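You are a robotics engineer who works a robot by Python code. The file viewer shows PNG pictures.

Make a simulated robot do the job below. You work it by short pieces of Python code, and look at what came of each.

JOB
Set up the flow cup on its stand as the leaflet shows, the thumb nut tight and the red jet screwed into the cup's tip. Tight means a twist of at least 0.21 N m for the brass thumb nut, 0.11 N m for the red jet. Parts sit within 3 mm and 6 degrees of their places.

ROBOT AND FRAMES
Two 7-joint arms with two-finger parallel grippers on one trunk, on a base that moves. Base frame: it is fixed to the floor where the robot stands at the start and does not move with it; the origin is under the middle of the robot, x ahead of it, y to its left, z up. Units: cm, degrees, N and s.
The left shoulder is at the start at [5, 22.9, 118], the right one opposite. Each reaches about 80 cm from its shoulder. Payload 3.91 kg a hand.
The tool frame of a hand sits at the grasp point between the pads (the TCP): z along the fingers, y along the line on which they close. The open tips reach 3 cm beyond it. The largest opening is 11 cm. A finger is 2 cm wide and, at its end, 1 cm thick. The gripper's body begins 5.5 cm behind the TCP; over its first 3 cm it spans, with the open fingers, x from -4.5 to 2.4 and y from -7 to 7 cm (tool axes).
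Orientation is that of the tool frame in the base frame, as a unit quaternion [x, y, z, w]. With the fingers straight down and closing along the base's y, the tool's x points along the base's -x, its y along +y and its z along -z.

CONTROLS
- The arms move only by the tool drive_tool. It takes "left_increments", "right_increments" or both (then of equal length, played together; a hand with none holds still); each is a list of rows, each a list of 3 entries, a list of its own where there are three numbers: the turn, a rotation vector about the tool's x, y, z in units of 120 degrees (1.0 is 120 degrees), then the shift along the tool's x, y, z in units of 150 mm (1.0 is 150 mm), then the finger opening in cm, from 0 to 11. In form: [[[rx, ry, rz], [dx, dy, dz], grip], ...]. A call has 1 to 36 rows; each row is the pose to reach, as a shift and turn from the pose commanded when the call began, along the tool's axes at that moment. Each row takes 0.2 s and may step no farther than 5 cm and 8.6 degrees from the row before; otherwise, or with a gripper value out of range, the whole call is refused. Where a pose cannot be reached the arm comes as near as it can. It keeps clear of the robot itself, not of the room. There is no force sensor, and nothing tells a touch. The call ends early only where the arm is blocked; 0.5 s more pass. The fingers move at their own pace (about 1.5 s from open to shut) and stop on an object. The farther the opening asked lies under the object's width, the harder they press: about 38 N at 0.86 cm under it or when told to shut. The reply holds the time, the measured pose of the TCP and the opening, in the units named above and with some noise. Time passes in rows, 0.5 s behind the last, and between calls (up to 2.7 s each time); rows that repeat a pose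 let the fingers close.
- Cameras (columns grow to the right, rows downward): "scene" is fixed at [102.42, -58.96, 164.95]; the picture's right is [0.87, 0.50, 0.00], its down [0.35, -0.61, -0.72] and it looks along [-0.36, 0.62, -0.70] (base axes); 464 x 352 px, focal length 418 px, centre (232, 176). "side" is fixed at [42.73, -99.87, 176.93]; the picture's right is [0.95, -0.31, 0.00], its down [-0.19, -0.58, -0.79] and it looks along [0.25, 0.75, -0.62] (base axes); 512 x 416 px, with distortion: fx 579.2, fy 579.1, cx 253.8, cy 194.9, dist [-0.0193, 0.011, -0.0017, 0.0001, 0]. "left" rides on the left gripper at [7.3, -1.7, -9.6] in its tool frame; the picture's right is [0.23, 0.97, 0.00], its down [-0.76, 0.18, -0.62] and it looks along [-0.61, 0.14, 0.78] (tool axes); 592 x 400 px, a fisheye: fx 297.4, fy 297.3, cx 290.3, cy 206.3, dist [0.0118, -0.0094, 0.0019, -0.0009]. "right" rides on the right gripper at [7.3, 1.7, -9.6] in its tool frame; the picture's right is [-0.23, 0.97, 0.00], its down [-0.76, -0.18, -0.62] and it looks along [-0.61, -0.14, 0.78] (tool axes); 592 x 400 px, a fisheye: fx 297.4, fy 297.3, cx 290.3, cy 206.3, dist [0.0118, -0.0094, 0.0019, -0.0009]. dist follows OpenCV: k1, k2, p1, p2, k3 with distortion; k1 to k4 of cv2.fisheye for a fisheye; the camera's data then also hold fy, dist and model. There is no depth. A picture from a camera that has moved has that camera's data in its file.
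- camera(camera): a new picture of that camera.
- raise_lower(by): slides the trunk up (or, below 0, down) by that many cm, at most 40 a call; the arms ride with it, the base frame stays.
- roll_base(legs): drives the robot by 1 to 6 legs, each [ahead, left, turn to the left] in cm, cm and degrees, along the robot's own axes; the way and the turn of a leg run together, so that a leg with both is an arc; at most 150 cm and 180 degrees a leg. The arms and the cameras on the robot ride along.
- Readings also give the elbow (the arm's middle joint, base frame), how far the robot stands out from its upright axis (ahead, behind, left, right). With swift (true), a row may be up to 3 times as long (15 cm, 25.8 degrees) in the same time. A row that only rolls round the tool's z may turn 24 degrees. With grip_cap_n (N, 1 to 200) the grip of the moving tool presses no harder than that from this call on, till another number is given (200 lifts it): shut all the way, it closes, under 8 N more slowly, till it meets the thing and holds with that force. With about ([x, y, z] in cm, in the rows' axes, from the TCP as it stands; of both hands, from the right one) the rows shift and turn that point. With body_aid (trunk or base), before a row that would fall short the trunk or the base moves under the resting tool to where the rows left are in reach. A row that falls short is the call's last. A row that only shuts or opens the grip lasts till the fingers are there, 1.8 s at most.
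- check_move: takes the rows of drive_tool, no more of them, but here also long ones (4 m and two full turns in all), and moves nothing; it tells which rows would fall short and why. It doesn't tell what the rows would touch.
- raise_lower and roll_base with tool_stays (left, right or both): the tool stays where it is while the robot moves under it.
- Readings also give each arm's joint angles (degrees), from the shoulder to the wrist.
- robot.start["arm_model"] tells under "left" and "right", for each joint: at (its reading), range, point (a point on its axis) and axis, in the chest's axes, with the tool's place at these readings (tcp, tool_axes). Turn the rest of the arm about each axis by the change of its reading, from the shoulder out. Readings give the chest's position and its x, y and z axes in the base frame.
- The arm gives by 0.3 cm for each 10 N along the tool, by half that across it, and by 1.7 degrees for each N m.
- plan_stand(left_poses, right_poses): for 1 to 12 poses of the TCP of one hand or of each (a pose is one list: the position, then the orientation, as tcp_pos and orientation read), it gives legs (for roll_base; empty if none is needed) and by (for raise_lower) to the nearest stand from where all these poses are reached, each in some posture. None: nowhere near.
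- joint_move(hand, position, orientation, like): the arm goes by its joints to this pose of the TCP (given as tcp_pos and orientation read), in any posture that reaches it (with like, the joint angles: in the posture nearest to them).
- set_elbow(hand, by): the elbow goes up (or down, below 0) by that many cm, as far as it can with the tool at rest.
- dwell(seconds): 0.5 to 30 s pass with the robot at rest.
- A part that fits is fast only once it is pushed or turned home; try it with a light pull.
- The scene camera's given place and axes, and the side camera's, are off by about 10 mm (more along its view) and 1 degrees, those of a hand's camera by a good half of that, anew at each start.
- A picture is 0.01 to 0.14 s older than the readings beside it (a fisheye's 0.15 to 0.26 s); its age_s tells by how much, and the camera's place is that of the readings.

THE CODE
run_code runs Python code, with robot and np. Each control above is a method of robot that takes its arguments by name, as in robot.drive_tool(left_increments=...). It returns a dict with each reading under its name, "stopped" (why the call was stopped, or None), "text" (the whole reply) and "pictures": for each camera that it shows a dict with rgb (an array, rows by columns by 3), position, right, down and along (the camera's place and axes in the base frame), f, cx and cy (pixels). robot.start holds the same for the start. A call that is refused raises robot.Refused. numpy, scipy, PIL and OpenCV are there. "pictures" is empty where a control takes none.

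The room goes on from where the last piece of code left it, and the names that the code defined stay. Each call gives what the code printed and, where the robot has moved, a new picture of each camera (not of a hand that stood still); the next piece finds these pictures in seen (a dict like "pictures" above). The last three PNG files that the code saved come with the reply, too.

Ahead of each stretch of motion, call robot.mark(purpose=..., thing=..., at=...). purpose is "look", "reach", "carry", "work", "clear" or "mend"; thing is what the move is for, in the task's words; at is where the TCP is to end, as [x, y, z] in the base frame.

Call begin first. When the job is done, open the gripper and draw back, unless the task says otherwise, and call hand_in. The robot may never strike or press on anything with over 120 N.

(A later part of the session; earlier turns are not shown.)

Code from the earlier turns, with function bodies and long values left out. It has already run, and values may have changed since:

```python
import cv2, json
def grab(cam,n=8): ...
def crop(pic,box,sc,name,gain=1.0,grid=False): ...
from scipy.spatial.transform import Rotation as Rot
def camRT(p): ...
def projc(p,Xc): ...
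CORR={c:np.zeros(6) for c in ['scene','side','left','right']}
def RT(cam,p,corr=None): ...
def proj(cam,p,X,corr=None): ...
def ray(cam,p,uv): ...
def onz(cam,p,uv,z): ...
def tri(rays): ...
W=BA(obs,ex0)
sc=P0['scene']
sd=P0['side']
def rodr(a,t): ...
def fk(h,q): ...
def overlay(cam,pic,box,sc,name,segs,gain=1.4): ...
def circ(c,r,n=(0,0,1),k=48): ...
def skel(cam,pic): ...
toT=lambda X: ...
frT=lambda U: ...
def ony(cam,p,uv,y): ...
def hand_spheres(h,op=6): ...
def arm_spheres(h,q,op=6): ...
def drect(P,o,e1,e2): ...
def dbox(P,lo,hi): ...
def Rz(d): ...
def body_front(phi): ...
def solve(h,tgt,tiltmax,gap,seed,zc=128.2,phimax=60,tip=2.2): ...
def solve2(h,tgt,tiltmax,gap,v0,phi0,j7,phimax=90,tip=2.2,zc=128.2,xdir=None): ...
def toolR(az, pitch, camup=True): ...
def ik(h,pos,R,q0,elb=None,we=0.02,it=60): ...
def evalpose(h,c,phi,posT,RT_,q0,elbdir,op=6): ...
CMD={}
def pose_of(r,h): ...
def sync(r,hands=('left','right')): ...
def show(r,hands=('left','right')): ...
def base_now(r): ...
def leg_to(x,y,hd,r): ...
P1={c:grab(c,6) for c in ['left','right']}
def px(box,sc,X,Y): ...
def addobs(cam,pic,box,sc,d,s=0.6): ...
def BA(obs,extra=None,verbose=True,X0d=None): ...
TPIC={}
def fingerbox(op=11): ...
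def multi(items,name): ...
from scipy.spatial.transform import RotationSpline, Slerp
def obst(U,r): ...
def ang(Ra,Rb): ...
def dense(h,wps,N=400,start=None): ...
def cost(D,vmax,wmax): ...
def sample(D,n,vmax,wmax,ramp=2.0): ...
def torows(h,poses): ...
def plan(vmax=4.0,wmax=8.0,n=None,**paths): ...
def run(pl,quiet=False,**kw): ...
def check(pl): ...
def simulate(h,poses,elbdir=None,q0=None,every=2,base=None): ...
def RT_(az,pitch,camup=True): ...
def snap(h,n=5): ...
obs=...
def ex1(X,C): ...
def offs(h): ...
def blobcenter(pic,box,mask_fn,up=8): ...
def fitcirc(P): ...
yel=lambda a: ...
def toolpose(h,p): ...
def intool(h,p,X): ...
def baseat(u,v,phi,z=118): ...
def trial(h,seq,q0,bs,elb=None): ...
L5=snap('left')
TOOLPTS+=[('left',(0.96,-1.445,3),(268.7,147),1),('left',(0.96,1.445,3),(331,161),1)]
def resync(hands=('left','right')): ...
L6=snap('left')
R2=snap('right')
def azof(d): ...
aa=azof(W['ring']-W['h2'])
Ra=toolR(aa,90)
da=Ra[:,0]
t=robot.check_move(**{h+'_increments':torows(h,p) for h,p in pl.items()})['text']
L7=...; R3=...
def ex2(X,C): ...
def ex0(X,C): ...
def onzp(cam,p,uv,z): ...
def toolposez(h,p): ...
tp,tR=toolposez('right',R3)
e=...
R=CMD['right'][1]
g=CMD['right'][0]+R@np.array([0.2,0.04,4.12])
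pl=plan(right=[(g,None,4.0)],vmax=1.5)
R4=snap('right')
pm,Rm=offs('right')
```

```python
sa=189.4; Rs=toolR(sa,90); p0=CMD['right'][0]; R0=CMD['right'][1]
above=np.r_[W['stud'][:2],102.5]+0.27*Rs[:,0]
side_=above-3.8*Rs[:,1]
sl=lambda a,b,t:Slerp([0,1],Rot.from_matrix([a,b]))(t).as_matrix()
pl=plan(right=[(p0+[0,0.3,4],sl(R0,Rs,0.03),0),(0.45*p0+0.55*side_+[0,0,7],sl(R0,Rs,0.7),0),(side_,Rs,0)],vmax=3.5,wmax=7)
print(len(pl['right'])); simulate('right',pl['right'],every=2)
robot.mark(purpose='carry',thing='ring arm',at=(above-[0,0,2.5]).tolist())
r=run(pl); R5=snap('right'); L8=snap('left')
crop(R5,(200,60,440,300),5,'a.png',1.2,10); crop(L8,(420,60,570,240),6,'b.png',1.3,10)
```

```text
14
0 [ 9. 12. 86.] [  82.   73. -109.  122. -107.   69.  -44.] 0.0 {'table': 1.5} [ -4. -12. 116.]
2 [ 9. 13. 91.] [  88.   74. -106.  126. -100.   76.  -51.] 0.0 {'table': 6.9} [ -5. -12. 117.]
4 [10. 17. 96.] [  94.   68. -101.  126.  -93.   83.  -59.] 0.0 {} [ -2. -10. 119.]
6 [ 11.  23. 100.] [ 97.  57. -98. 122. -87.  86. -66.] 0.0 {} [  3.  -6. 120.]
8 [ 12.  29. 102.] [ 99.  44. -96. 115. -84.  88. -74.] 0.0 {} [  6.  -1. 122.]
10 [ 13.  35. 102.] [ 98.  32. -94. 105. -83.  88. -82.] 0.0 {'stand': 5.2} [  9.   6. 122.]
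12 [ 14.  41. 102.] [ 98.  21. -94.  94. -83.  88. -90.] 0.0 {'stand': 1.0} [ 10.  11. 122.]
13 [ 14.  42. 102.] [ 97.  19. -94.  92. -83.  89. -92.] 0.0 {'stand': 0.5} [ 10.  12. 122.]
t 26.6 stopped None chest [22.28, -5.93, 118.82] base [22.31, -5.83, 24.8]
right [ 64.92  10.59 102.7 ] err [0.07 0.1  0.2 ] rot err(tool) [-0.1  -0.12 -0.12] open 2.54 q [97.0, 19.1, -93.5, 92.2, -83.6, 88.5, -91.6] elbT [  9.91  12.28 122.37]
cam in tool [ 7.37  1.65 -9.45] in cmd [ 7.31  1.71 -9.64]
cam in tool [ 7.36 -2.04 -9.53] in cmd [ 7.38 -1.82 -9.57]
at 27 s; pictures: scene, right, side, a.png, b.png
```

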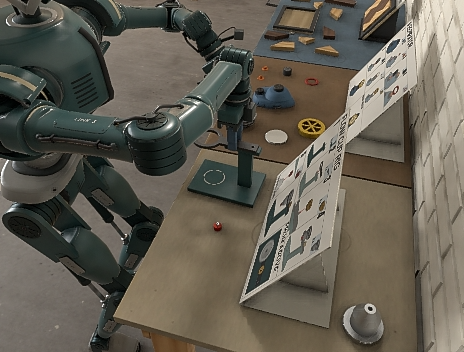

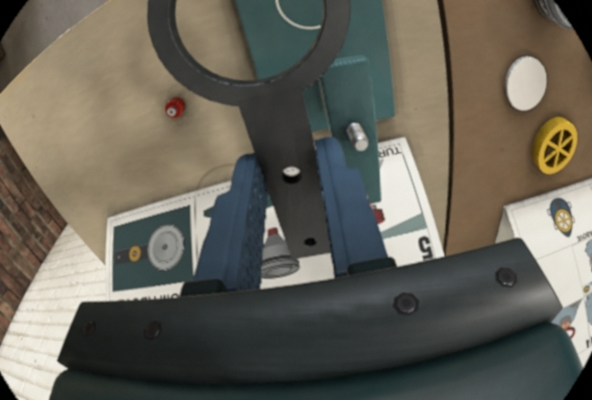

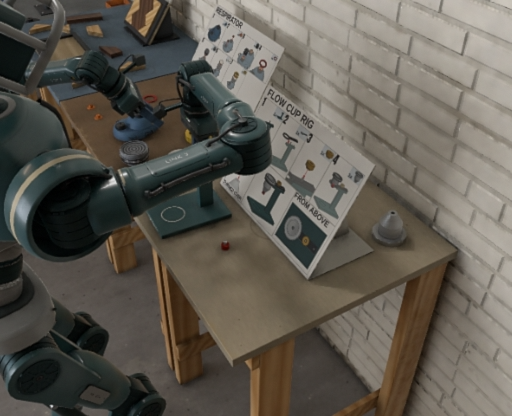

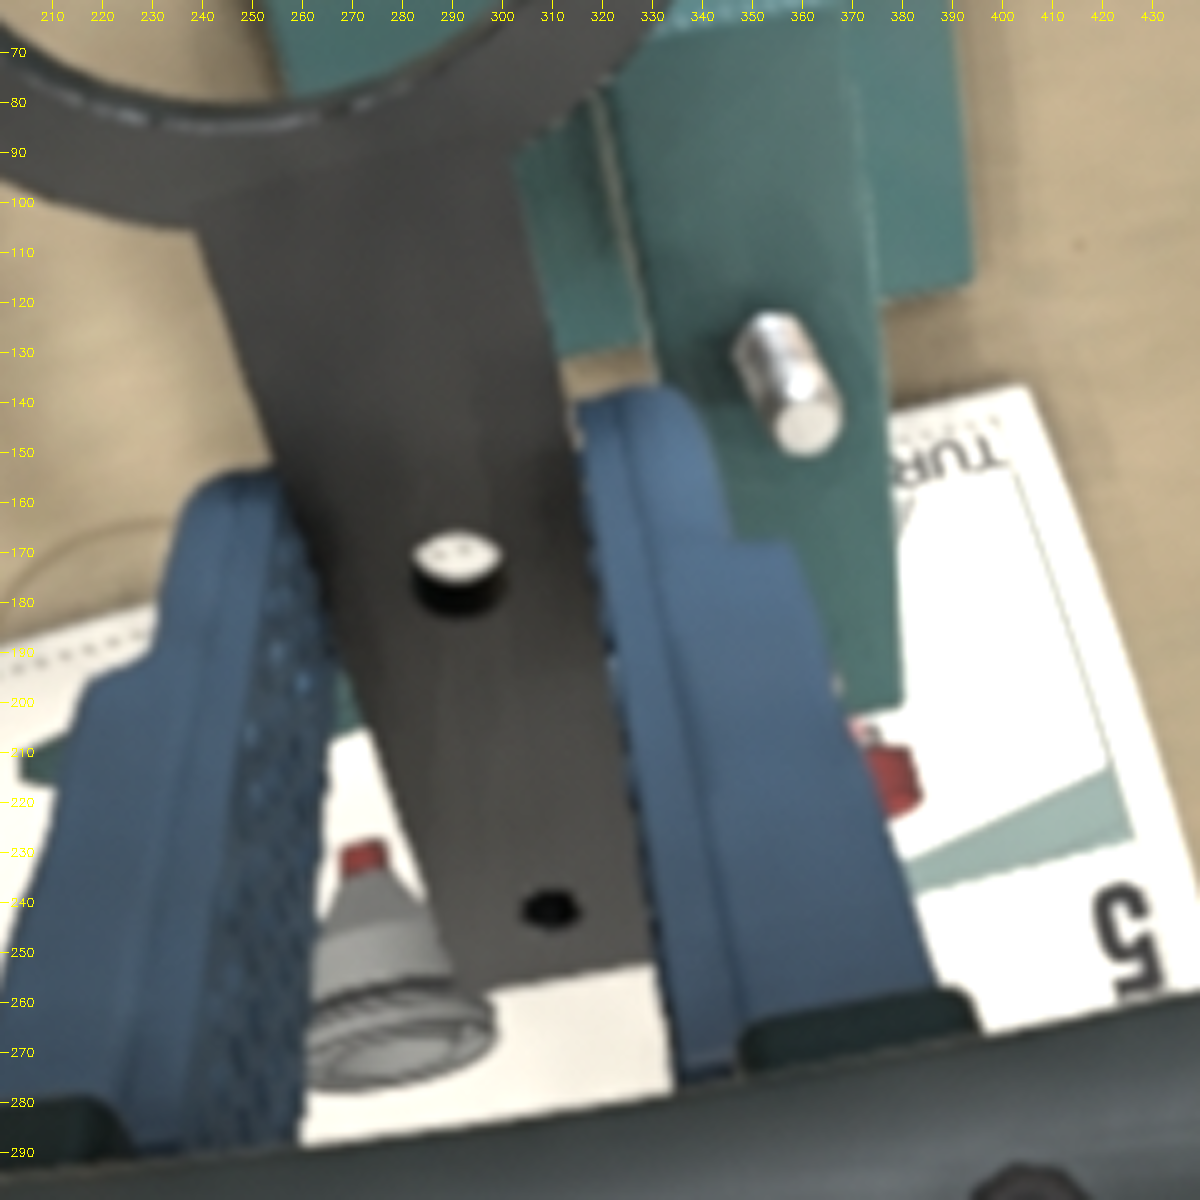

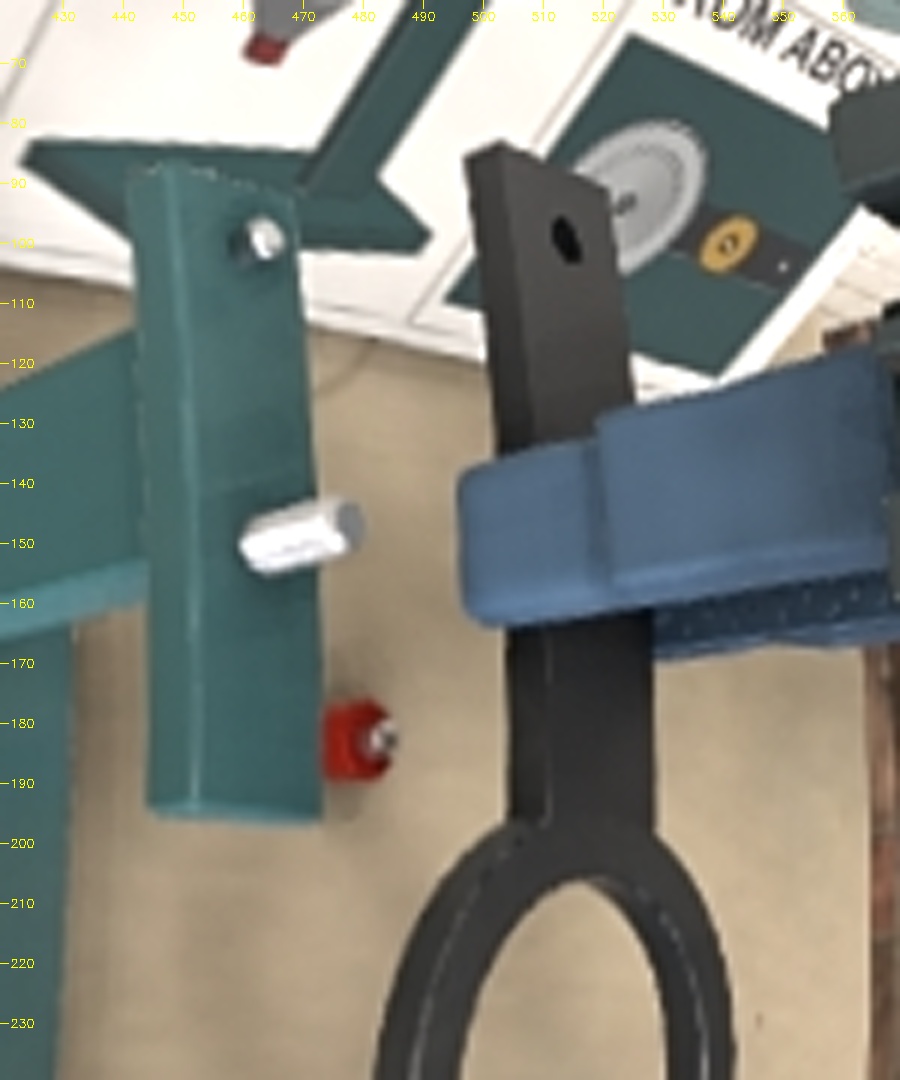

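```python
multi([(R5,(335,112,380,160),12,1.0),(R5,(272,155,312,195),12,1.3)],'a.png')
multi([(R5,(155,92,195,128),12,1.0),(R5,(310,45,385,80),9,1.2)],'b.png')
print(np.abs(L8['position']-L7['position']), (L8['along']-L7['along'])*57.3)
```

```text
[0.01 0.01 0.  ] [ 0.   -0.01  0.  ]
at 27 s; pictures: a.png, b.png
```

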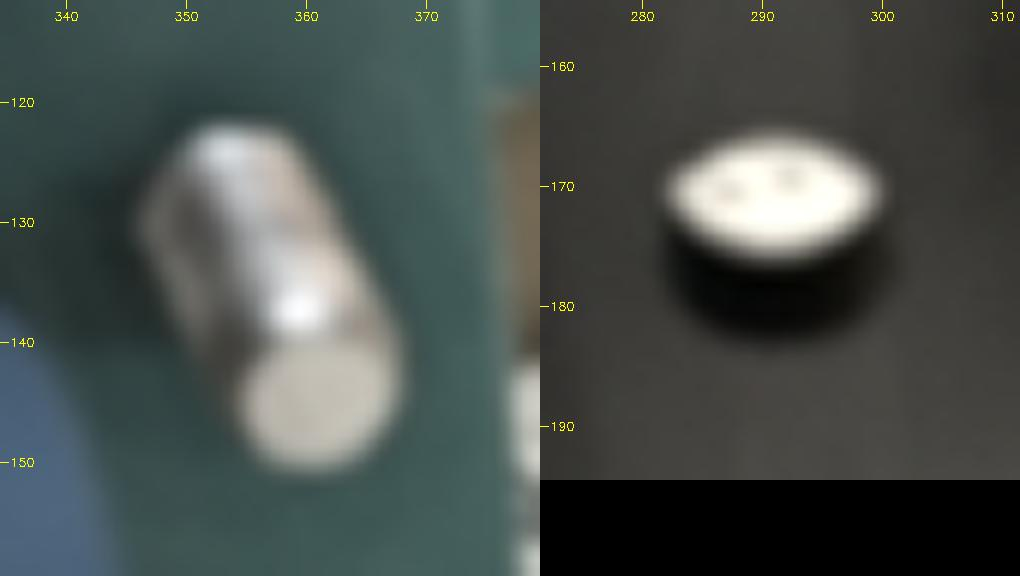

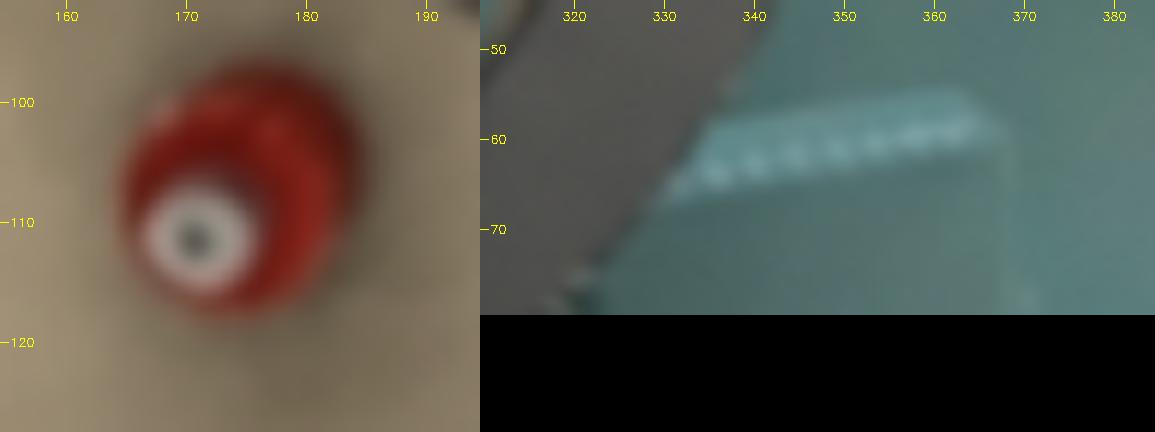

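```python
obs+=[('right',R5,'stud',(361.2,145.0),0.4),('right',R5,'jet',(170.7,111.5),0.4),('right',R5,'h2b',(309.7,241.3),0.4)]
addobs('right',R5,(200,60),5,dict(bFR=(973,280),spC=(1080,244)),0.6)
addobs('left',L7,(420,60),6,dict(h2b=(567,240)),0.5)
obs[:]=[(c,p,n,uv,(1.2 if n in('stud','pin') and c in('scene','side') else s_)) for c,p,n,uv,s_ in obs]
BA(obs,ex2,verbose=['spA','h2b','jet','stud','pin','circ'])
tp,tR=toolposez('right',R5); print(R5['nz'],L7['nz'],tp-CMD['right'][0])
for n in('h2b','stud','pin','circ'): print(n,((W[n]-tp)@tR).round(3).tolist())
for z in (2.4,2.5,2.6): print(z,onz('right',TPIC['right'],[(291.2,174.5),(309.7,241.3)],z).round(3).tolist())
for z in (4.0,4.1,4.2): print(z,onz('right',TPIC['right'],(361.2,145.0),z).round(3).tolist())
print(azof(W['stud']-W['pin']),azof(W['circ']-W['pin']),azof(W['bNL']-W['bNR']),azof(W['bFL']-W['bFR']), azof(tR[:,0]))
print('stud base',onzp('left',L7,px((340,20),6,742,792),96.7),onzp('right',R5,(353.2,128.5),96.7))
```

```text
scene [ 0.42  0.85 -0.01 -0.05  0.35 -0.14] +- [0.19 0.22 0.17 0.44 0.38 0.26]
side [-0.04 -0.4  -0.65  0.05  0.13 -0.77] +- [0.19 0.17 0.17 0.42 0.46 0.41]
left [-0.08  0.27 -0.44 -0.53 -0.17 -0.12] +- [0.11 0.09 0.1  0.03 0.03 0.05]
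right [-0.57  0.51  0.2  -0.05 -0.28  0.66] +- [0.14 0.14 0.1  0.05 0.04 0.05]
spA [ 64.07 -23.69  81.64] +- [0.06 0.09 0.1 ] [('ri', [0.1, 0.0]), ('le', [0.1, 0.1]), ('ri', [-0.1, -0.1]), ('le', [-0.2, 0.1]), ('ri', [0.1, 0.0]), ('si', [0.1, 0.3])]
h2b [ 69.55  11.38 100.11] +- [0.09 0.06 0.09] [('ri', [-0.0, 0.2]), ('le', [-0.3, 0.4])]
jet [67.07 -1.67 83.62] +- [0.07 0.07 0.11] [('sc', [-0.0, 0.4]), ('si', [-0.1, 0.4]), ('ri', [-0.2, 0.5]), ('le', [-0.5, 0.7]), ('le', [0.3, -0.1]), ('ri', [0.2, -0.5]), ('le', [0.1, 0.3]), ('ri', [-0.3, 0.0]), ('le', [0.2, -0.3]), ('ri', [0.2, -0.1])]
stud [64.59 14.17 98.44] +- [0.06 0.05 0.09] [('sc', [-0.1, 0.7]), ('si', [-0.3, 0.8]), ('le', [0.4, -0.2]), ('le', [0.1, -0.9]), ('ri', [0.0, -0.2])]
pin [68.9  14.94 97.3 ] +- [0.07 0.07 0.09] [('sc', [-0.0, 0.1]), ('si', [-0.4, -0.1]), ('le', [-0.1, 0.1]), ('ri', [-0.1, 0.5]), ('le', [-0.0, 0.3])]
circ [57.36 12.9  82.92] +- [0.07 0.07 0.11] [('sc', [-0.1, 0.1]), ('si', [0.0, 0.6]), ('ri', [-0.6, 0.7]), ('le', [0.6, -0.6]), ('le', [0.2, -0.6]), ('le', [0.1, -0.4]), ('ri', [0.1, 0.1])]
[-0.15 -0.03  0.05 -0.    0.05  0.01] [-0.04  0.02  0.01  0.02  0.01  0.04] [-0.11  0.05  0.11]
h2b [-4.856, 0.039, 2.534]
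stud [-0.417, 3.619, 4.169]
pin [-4.784, 3.66, 5.335]
circ [7.03, 3.576, 19.629]
2.4 [[-0.259, 0.037, 2.4], [-4.705, 0.06, 2.4]]
2.5 [[-0.322, 0.024, 2.5], [-4.808, 0.046, 2.5]]
2.6 [[-0.386, 0.01, 2.6], [-4.911, 0.033, 2.6]]
4.0 [-0.333, 3.589, 4.0]
4.1 [-0.39, 3.605, 4.1]
4.2 [-0.446, 3.621, 4.2]
-169.97489685446794 -170.01403775772621 -170.10185800487258 -169.98837232624322 -170.49383891775776
stud base [64.44 14.18 96.7 ] [64.48 14.09 96.7 ]
at 27 s; pictures: none, as the robot has not moved
```

```python
def rel(h,d=(0,0,0),rv=(0,0,0),about=(0,0,0),base=None):
    p,R,g=base or CMD[h]; dR=Rot.from_rotvec(np.radians(rv)).as_matrix(); a=np.array(about,float)
    return p+R@(np.array(d,float)+a-dR@a),R@dR
p1,R1_=rel('right',(-0.07,3.60,0.6),(0,0,-0.2),(-0.34,0,2.5)); pm_,_=rel('right',(-0.06,3.2,0.1))
r=run(plan(right=[(pm_,R1_,0),(p1,R1_,0)],vmax=1.2)); R6=snap('right'); L9=snap('left')
multi([(R6,(272,155,312,195),16,1.3),(R5,(272,155,312,195),14,1.3)],'a.png'); crop(L9,(420,60,570,240),6,'b.png',1.3,10); crop(R6,(200,20,440,280),4,'c.png',1.3,10)
```

```text
t 28.0 stopped None chest [22.28, -5.92, 118.82] base [22.31, -5.83, 24.8]
right [ 64.29  14.04 101.95] err [-0.04 -0.01  0.05] rot err(tool) [-0.1  -0.12  0.2 ] open 2.54 q [96.0, 12.4, -93.7, 85.0, -84.2, 88.1, -92.0] elbT [  9.98  15.96 121.3 ]
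cam in tool [ 7.24  1.9  -9.58] in cmd [ 7.3   1.91 -9.62]
cam in tool [ 7.36 -2.05 -9.53] in cmd [ 7.38 -1.84 -9.56]
at 28 s; pictures: scene, right, side, a.png, b.png, c.png
```

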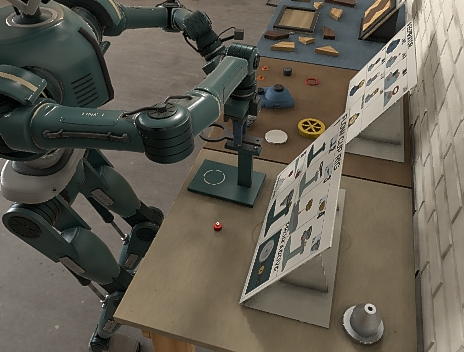

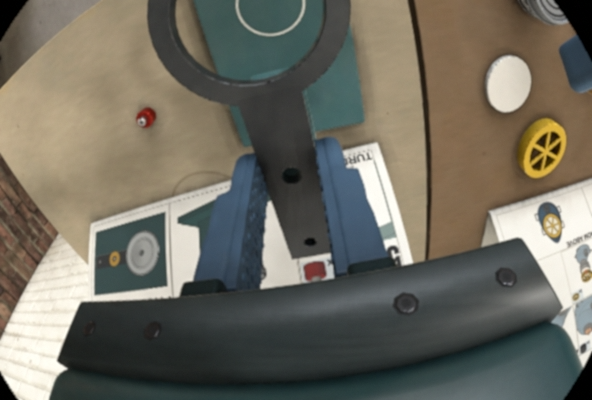

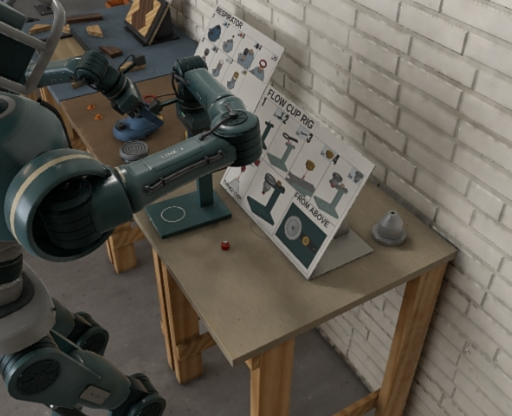

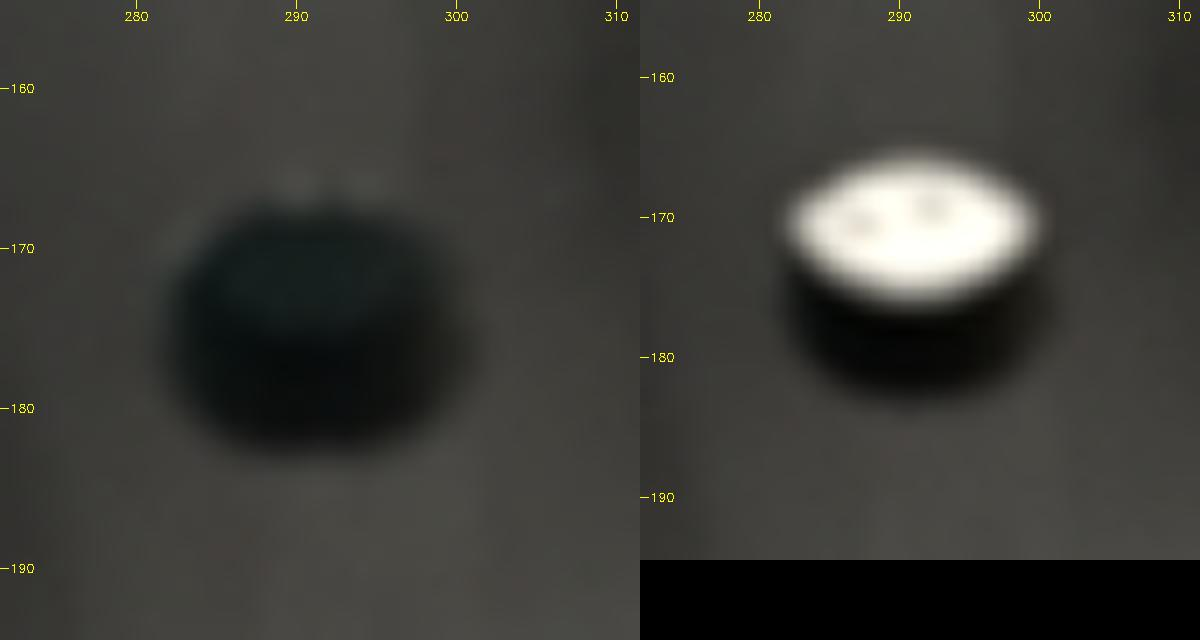

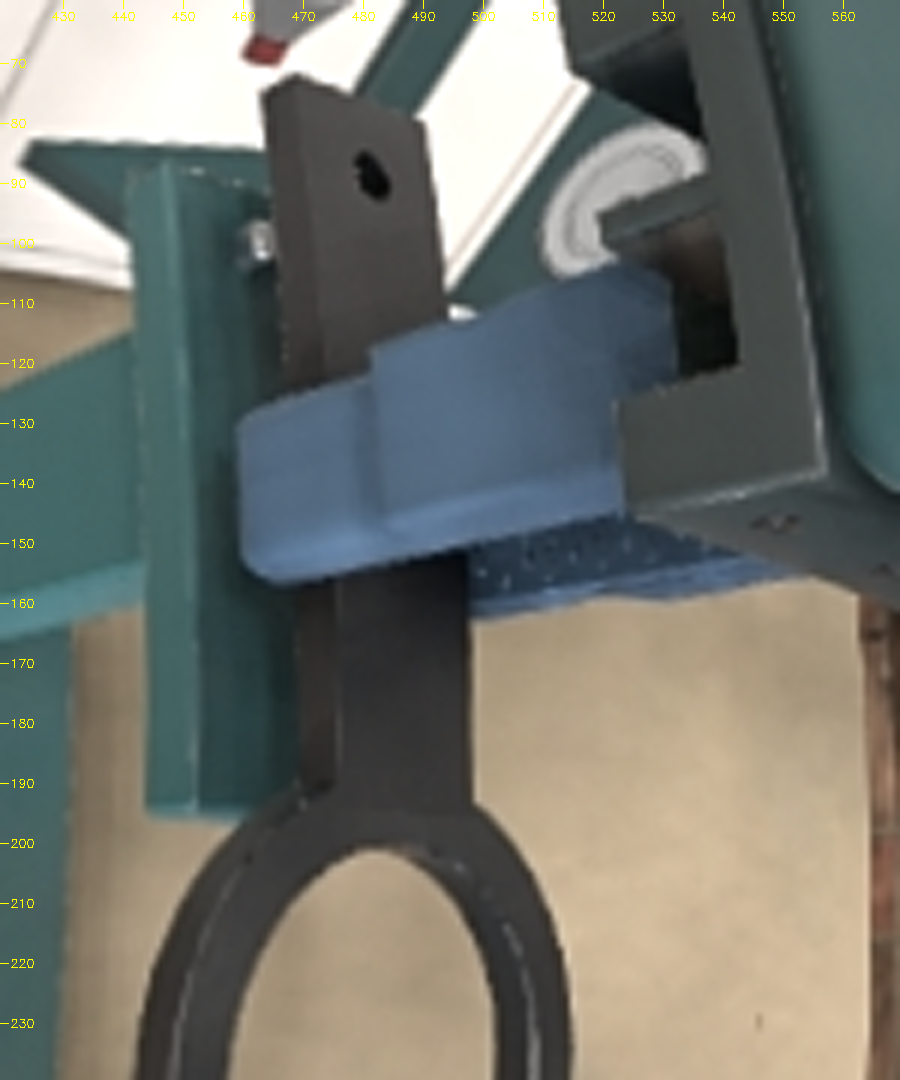

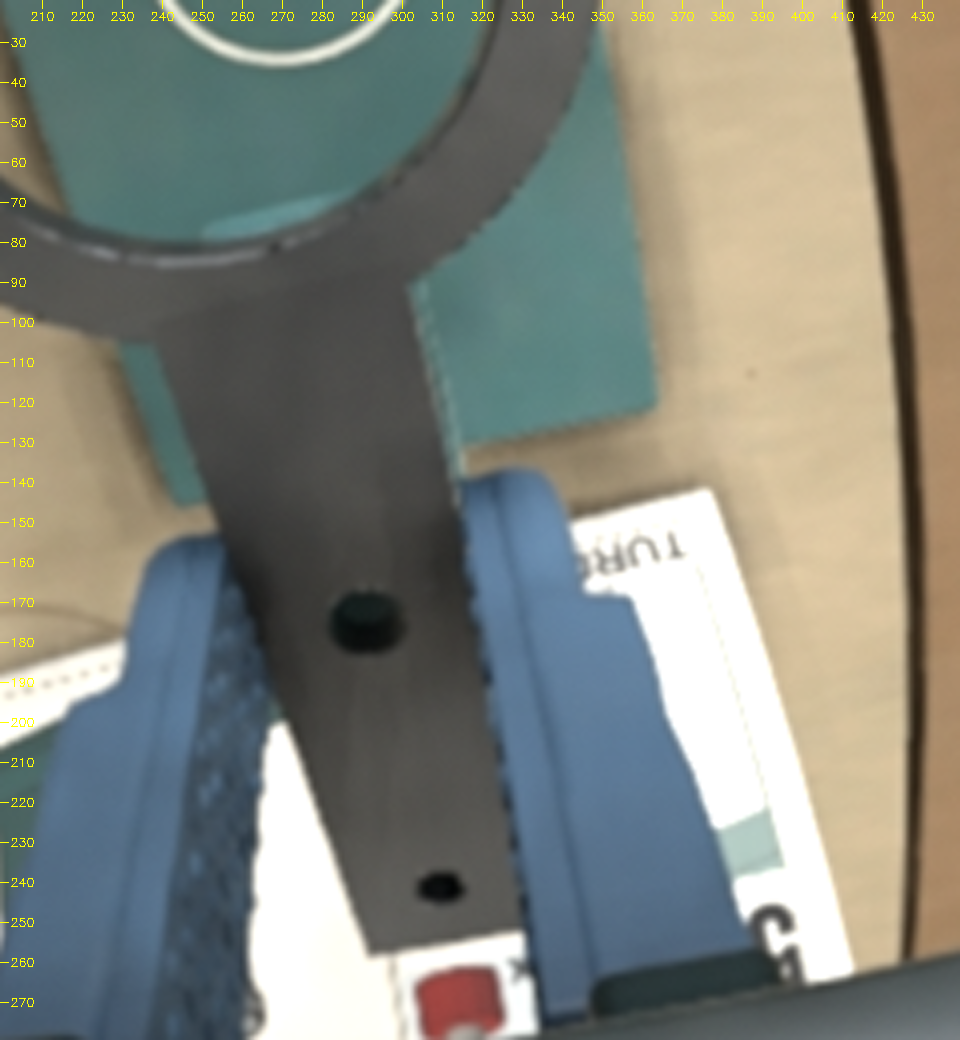

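```python
def centroid(pic,uv,rad,dark=True,ch=None,frac=0.5):
    x,y=int(round(uv[0])),int(round(uv[1])); a=pic['rgb'][y-rad:y+rad+1,x-rad:x+rad+1]; g=a.mean(2) if ch is None else a[...,ch]
    g=cv2.resize(g.astype(np.float32),None,fx=8,fy=8,interpolation=cv2.INTER_CUBIC)
    if not dark: g=-g
    bg=np.median(np.r_[g[0],g[-1],g[:,0],g[:,-1]]); w=np.clip(bg-g-(bg-g.min())*frac*0.6,0,(bg-g.min())*0.4)
    yy,xx=np.mgrid[:g.shape[0],:g.shape[1]]
    return np.array([((xx*w).sum()/w.sum()+0.5)/8-0.5+x-rad,((yy*w).sum()/w.sum()+0.5)/8-0.5+y-rad])
j6=proj('right',R6,W['jet'])[0]; print(j6, centroid(R6,(143,121),2), centroid(R5,(171,111),2))
hc=centroid(L9,(481.5,88.5),5); print(hc,centroid(L8,(514,99.5),5),centroid(R6,(309.7,241.3),8),centroid(R6,(387,113),4),centroid(R5,(415.5,108.3),4))
obs+=[('right',R6,'h2c',tuple(centroid(R6,(309.7,241.3),8)),0.4),('left',L7,'h2c',tuple(hc),0.5),('right',R6,'spC',tuple(centroid(R6,(387,113),4)),0.5),('right',R6,'jet',tuple(centroid(R6,(143,121),2)),0.5)]
addobs('right',R6,(200,20),4,dict(bFR=(657,408),bNR=(176,509)),0.7)
BA(obs,ex2,verbose=['h2b','h2c','stud','pin'])
tp,tR=toolposez('right',R6); print(R6['nz'],tp-CMD['right'][0])
for n in('h2c','stud','pin'): print(n,((W[n]-tp)@tR).round(3).tolist())
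st_=(W['stud']-tp)@tR
TPIC['right']['rgb']=R6['rgb']
overlay('right',TPIC['right'],(270,145,315,195),18,'a.png',[(circ(st_,0.36),(255,255,0)),(circ((-0.34,0.02,2.53),0.45),(255,0,0)),(circ((-0.34,0.02,3.33),0.45),(0,255,255))],2.5)
```

```text
[139.   124.74] [142.06 121.54] [170.74 111.58]
[481.62  89.06] [513.9   99.68] [309.83 241.44] [387.39 112.97] [415.45 108.57]
scene [ 0.47  0.88 -0.06 -0.12  0.41 -0.22] +- [0.2  0.23 0.18 0.44 0.39 0.26]
side [ 0.05 -0.45 -0.68  0.13  0.32 -0.88] +- [0.2  0.17 0.17 0.42 0.49 0.43]
left [-0.11  0.27 -0.48 -0.53 -0.18 -0.12] +- [0.11 0.09 0.1  0.03 0.03 0.05]
right [-0.62  0.44  0.16 -0.03 -0.29  0.67] +- [0.14 0.14 0.1  0.05 0.04 0.06]
h2b [ 69.53  11.4  100.08] +- [0.09 0.06 0.09] [('ri', [-0.0, 0.2]), ('le', [-0.4, 0.4])]
h2c [69.13 14.92 99.51] +- [0.1  0.07 0.11] [('ri', [0.0, -0.0]), ('le', [0.0, -0.0])]
stud [64.57 14.2  98.43] +- [0.06 0.05 0.09] [('sc', [-0.0, 0.9]), ('si', [-0.2, 0.9]), ('le', [0.4, -0.1]), ('le', [0.2, -0.9]), ('ri', [0.0, -0.2])]
pin [68.87 14.96 97.28] +- [0.07 0.07 0.09] [('sc', [-0.0, 0.2]), ('si', [-0.3, 0.1]), ('le', [-0.2, 0.2]), ('ri', [-0.0, 0.7]), ('le', [0.0, 0.4])]
[-0.22 -0.27 -0.02 -0.12  0.13  0.03] [-0.05  0.05  0.14]
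h2c [-4.89, 0.044, 2.569]
stud [-0.264, 0.071, 3.612]
pin [-4.622, 0.138, 4.793]
at 28 s; pictures: a.png
```

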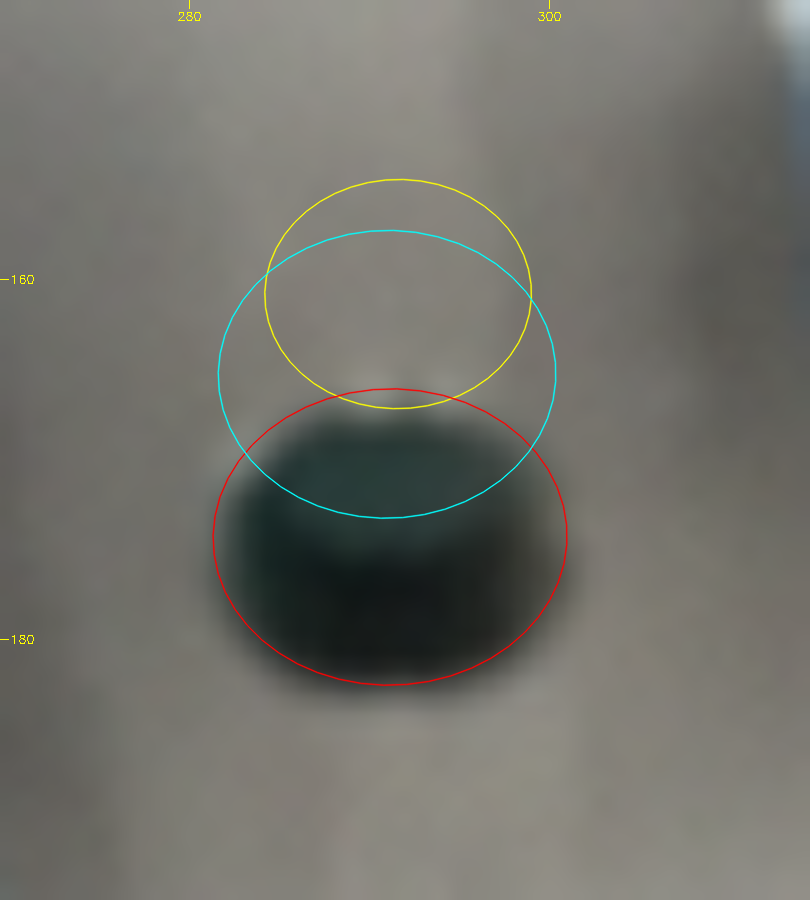

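```python
p1,_=rel('right',(0.15,0.06,0.05)); p2,_=rel('right',(0.15,0.06,0.75))
r=run({'right':[(p1,CMD['right'][1],0)]*2+[(p1+(p2-p1)*t,CMD['right'][1],0) for t in (0.3,0.65,1)]}); R7=snap('right'); L10=snap('left')
multi([(R7,(272,155,312,195),16,2),(R6,(272,155,312,195),14,2)],'a.png'); crop(L10,(420,60,570,240),6,'b.png',1.3,10)
print(centroid(L10,(477,91),5),centroid(R7,(309.7,241.3),8))
```

```text
t 29.2 stopped None chest [22.23, -5.97, 118.84] base [22.32, -5.83, 24.8]
right [ 64.28  14.05 101.9 ] err [ 0.1  -0.03  0.75] rot err(tool) [-0.19 -0.48  0.2 ] open 2.54 q [95.9, 12.4, -93.7, 85.2, -84.5, 87.8, -91.9] elbT [  9.98  15.96 121.3 ]
cam in tool [ 7.19  1.73 -9.53] in cmd [  7.17   1.68 -10.23]
cam in tool [ 7.37 -2.01 -9.53] in cmd [ 7.36 -1.8  -9.62]
[478.29  89.54] [309.82 241.5 ]
at 29 s; pictures: scene, side, a.png, b.png
```

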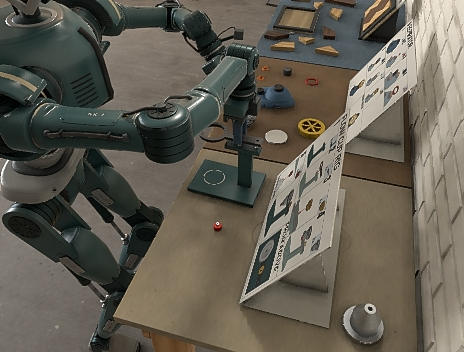

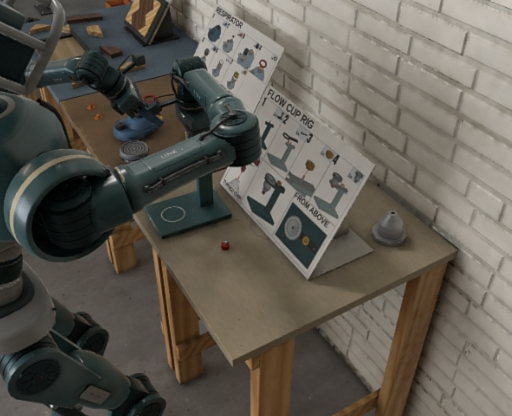

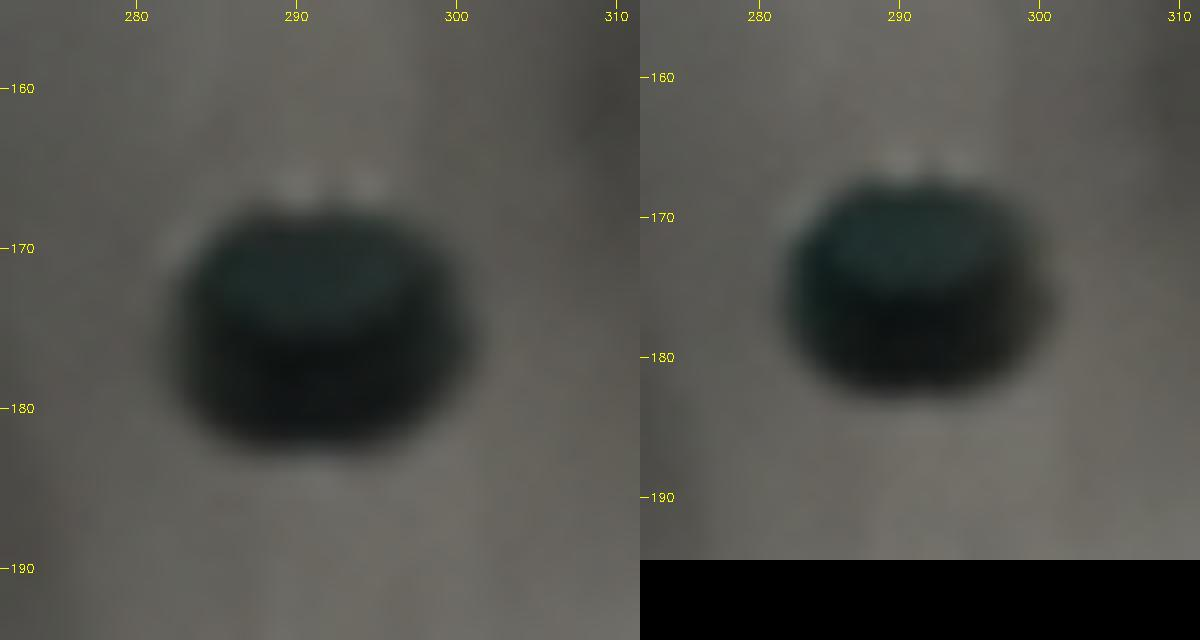

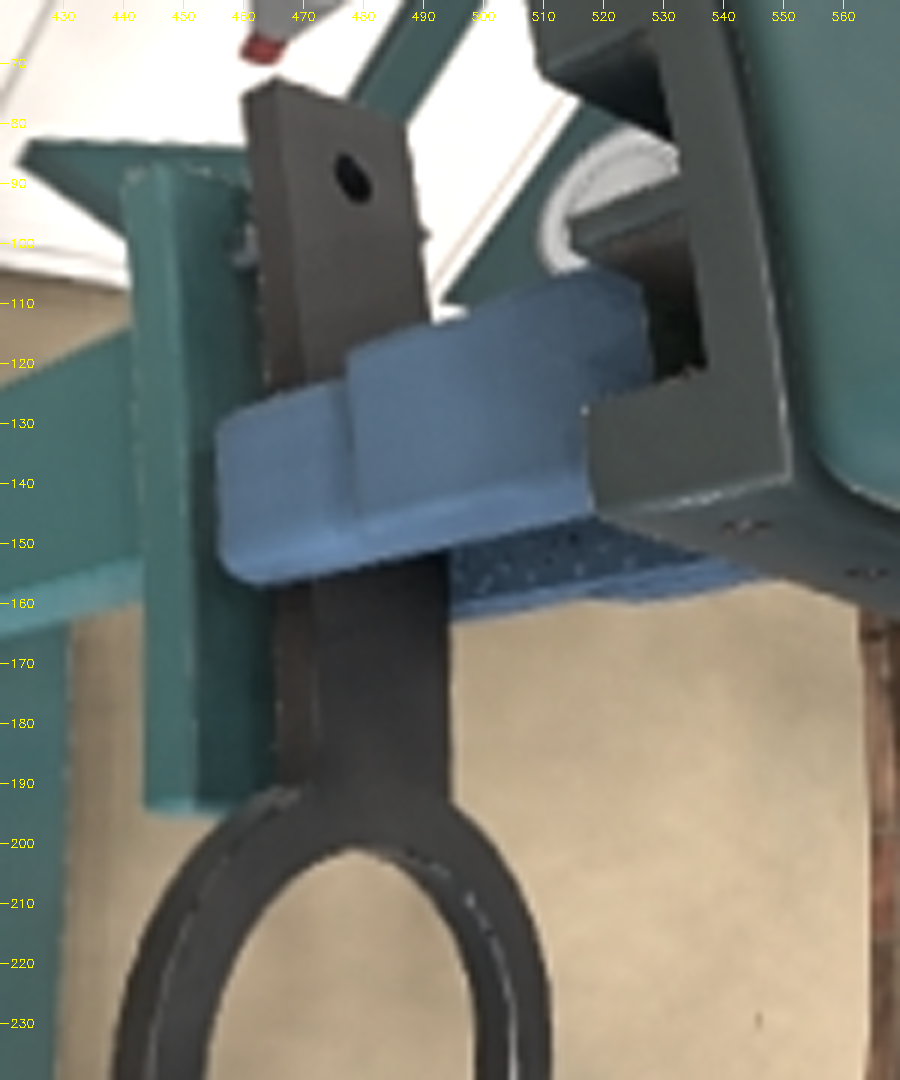

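```python
R7b=grab('right',30)
multi([(R7b,(277,160,305,188),22,4),(R6,(277,160,305,188),22,4)],'a.png')
for y in range(164,184,1): print(y,R7b['rgb'][y,285:298:3].round().astype(int).tolist(),'|',R6['rgb'][y,288:295:3].round().astype(int).tolist(),'|',R4['rgb'][y,291].round())
print(centroid(R7b,(387,112),4),centroid(R7b,(142,121),2),centroid(R6,(387,113),4),centroid(R6,(143,121),2))
print(centroid(L10,(546,229),3),centroid(L9,(546,229),3),centroid(L10,(374.5,108),4),centroid(L9,(374.5,108),4))
multi([(R7b,(235,0,335,150),6,1.5),(R6,(235,0,335,150),6,1.5)],'b.png')
```

```text
164 [[48, 47, 44], [51, 50, 47], [53, 51, 48], [52, 51, 48], [49, 48, 45]] | [[52, 51, 48], [54, 53, 50], [53, 52, 49]] | [49. 48. 47.]
165 [[49, 48, 45], [51, 50, 47], [54, 53, 50], [54, 53, 49], [49, 48, 45]] | [[53, 51, 48], [55, 54, 51], [54, 54, 50]] | [50. 49. 46.]
166 [[49, 49, 46], [50, 49, 47], [55, 55, 52], [55, 55, 51], [49, 48, 45]] | [[51, 51, 47], [55, 56, 52], [56, 56, 52]] | [51. 49. 44.]
167 [[49, 48, 46], [43, 43, 41], [49, 49, 47], [49, 50, 47], [47, 47, 43]] | [[42, 44, 41], [47, 49, 46], [49, 50, 47]] | [53. 50. 43.]
168 [[45, 45, 43], [31, 31, 30], [33, 34, 32], [33, 36, 33], [41, 42, 39]] | [[28, 32, 29], [30, 34, 31], [34, 36, 34]] | [56. 51. 43.]
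169 [[36, 38, 36], [21, 23, 22], [21, 24, 22], [21, 25, 23], [31, 34, 31]] | [[18, 23, 22], [18, 24, 22], [21, 26, 24]] | [58. 53. 44.]
170 [[26, 30, 28], [17, 21, 21], [17, 22, 21], [19, 24, 22], [23, 27, 25]] | [[16, 23, 22], [17, 23, 22], [19, 25, 23]] | [59. 53. 43.]
171 [[18, 23, 21], [16, 21, 20], [17, 22, 22], [19, 24, 23], [20, 24, 22]] | [[16, 24, 23], [17, 24, 23], [19, 25, 24]] | [60. 54. 44.]
172 [[15, 20, 18], [15, 22, 21], [16, 22, 21], [19, 24, 23], [18, 22, 20]] | [[16, 24, 23], [17, 25, 23], [19, 25, 24]] | [60. 54. 44.]
173 [[14, 18, 17], [16, 21, 20], [17, 23, 22], [18, 23, 22], [15, 19, 18]] | [[16, 24, 22], [18, 25, 24], [19, 25, 23]] | [59. 53. 44.]
174 [[14, 17, 16], [14, 19, 18], [17, 22, 21], [16, 21, 20], [13, 16, 15]] | [[14, 20, 19], [16, 22, 21], [17, 22, 21]] | [53. 47. 40.]
175 [[13, 16, 15], [12, 16, 15], [14, 18, 17], [13, 16, 16], [12, 15, 14]] | [[11, 16, 16], [12, 17, 17], [13, 17, 16]] | [40. 37. 31.]
176 [[14, 16, 14], [9, 12, 11], [10, 13, 12], [10, 12, 12], [12, 15, 14]] | [[7, 11, 11], [8, 12, 12], [10, 13, 12]] | [26. 24. 20.]
177 [[14, 16, 15], [8, 11, 10], [9, 11, 11], [9, 12, 11], [12, 15, 14]] | [[7, 10, 10], [7, 10, 10], [9, 11, 11]] | [19. 18. 16.]
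178 [[15, 16, 15], [9, 11, 11], [10, 11, 11], [10, 12, 12], [13, 15, 14]] | [[8, 11, 10], [8, 10, 10], [9, 11, 11]] | [19. 17. 17.]
179 [[14, 16, 15], [10, 12, 11], [10, 12, 12], [11, 12, 12], [13, 15, 14]] | [[9, 11, 10], [9, 11, 10], [10, 12, 11]] | [18. 17. 16.]
180 [[17, 18, 17], [10, 12, 12], [10, 12, 12], [10, 12, 12], [16, 17, 17]] | [[9, 11, 10], [9, 11, 11], [11, 13, 12]] | [19. 18. 17.]
181 [[24, 25, 23], [12, 14, 13], [12, 13, 13], [13, 14, 14], [25, 26, 25]] | [[10, 13, 12], [11, 12, 11], [13, 14, 13]] | [19. 19. 17.]
182 [[35, 35, 33], [20, 21, 20], [20, 22, 21], [22, 23, 22], [38, 38, 37]] | [[19, 20, 19], [19, 20, 19], [22, 23, 21]] | [28. 26. 25.]
183 [[44, 44, 41], [36, 36, 34], [38, 39, 38], [36, 36, 35], [49, 48, 46]] | [[35, 35, 34], [36, 36, 34], [37, 37, 35]] | [44. 43. 40.]
[385.98 114.02] [143.63 120.6 ] [387.39 112.97] [142.06 121.54]
[545.97 229.58] [546.04 229.83] [374.3  108.18] [374.58 108.4 ]
at 29 s; pictures: a.png, b.png
```

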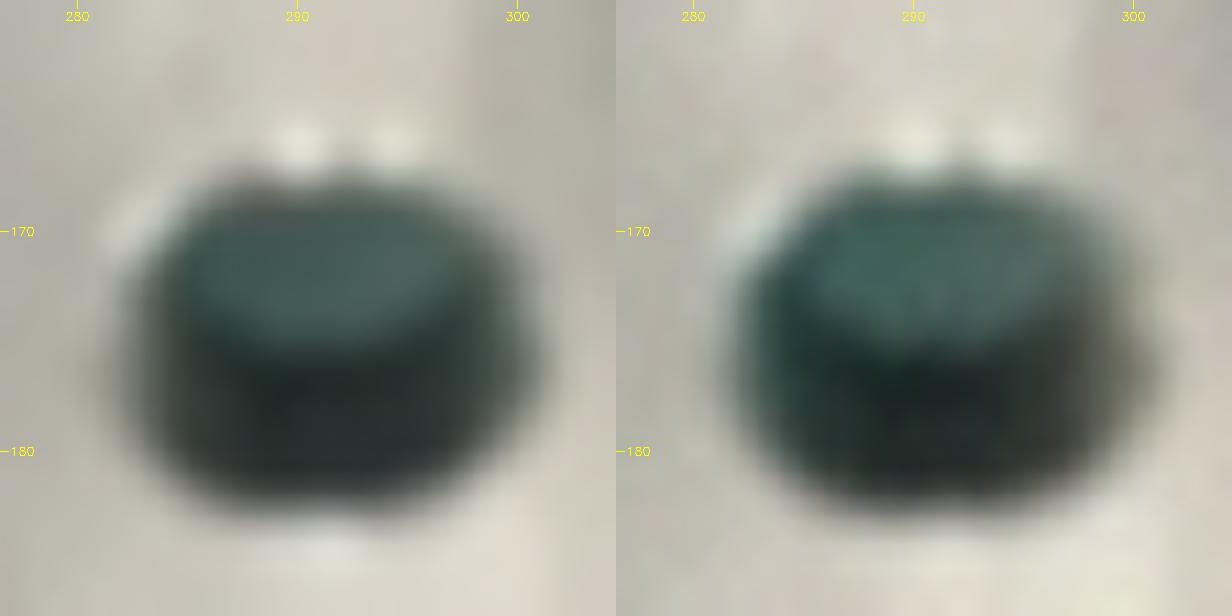

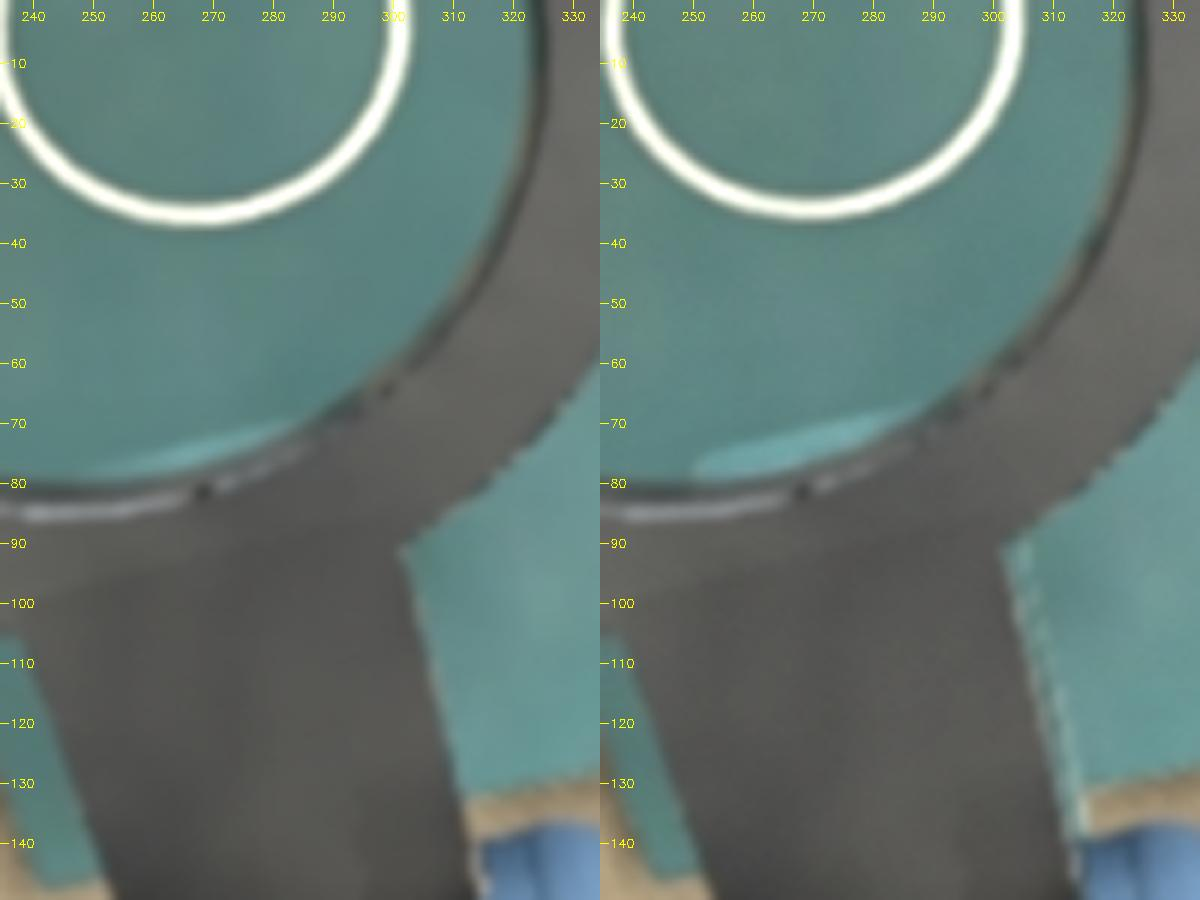

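```python
robot.mark(purpose='mend',thing='ring arm',at=(CMD['right'][0]-[0,0,1.7]).tolist())
R=CMD['right'][1]; p1,_=rel('right',(0,0,-0.75)); p2,_=rel('right',(0.17,0,-0.72))
r=run({'right':[(p1,R,0),(p1,R,0),(p2,R,0)]}); R8=snap('right',16); L11=snap('left')
multi([(R8,(277,160,305,188),22,4),(R7b,(277,160,305,188),22,4)],'a.png')
multi([(R8,(235,0,335,150),6,1.5),(R6,(235,0,335,150),6,1.5)],'b.png')
print(centroid(R8,(387,113),4),centroid(R8,(142,122),2),centroid(L11,(480,90),5),centroid(L11,(374.5,108),4))
```

```text
t 30.3 stopped None chest [22.28, -5.93, 118.82] base [22.31, -5.83, 24.8]
right [ 64.02  14.21 101.83] err [ 0.01  0.16 -0.04] rot err(tool) [-0.09 -0.24  0.08] open 2.54 q [95.9, 12.3, -93.6, 85.6, -84.2, 88.1, -91.4] elbT [  9.98  15.96 121.3 ]
cam in tool [ 7.33  1.64 -9.62] in cmd [ 7.33  1.78 -9.55]
cam in tool [ 7.37 -2.02 -9.52] in cmd [ 7.38 -1.84 -9.59]
[385.95 116.32] [143.56 120.63] [479.12  92.35] [374.65 108.47]
at 30 s; pictures: scene, right, side, a.png, b.png
```

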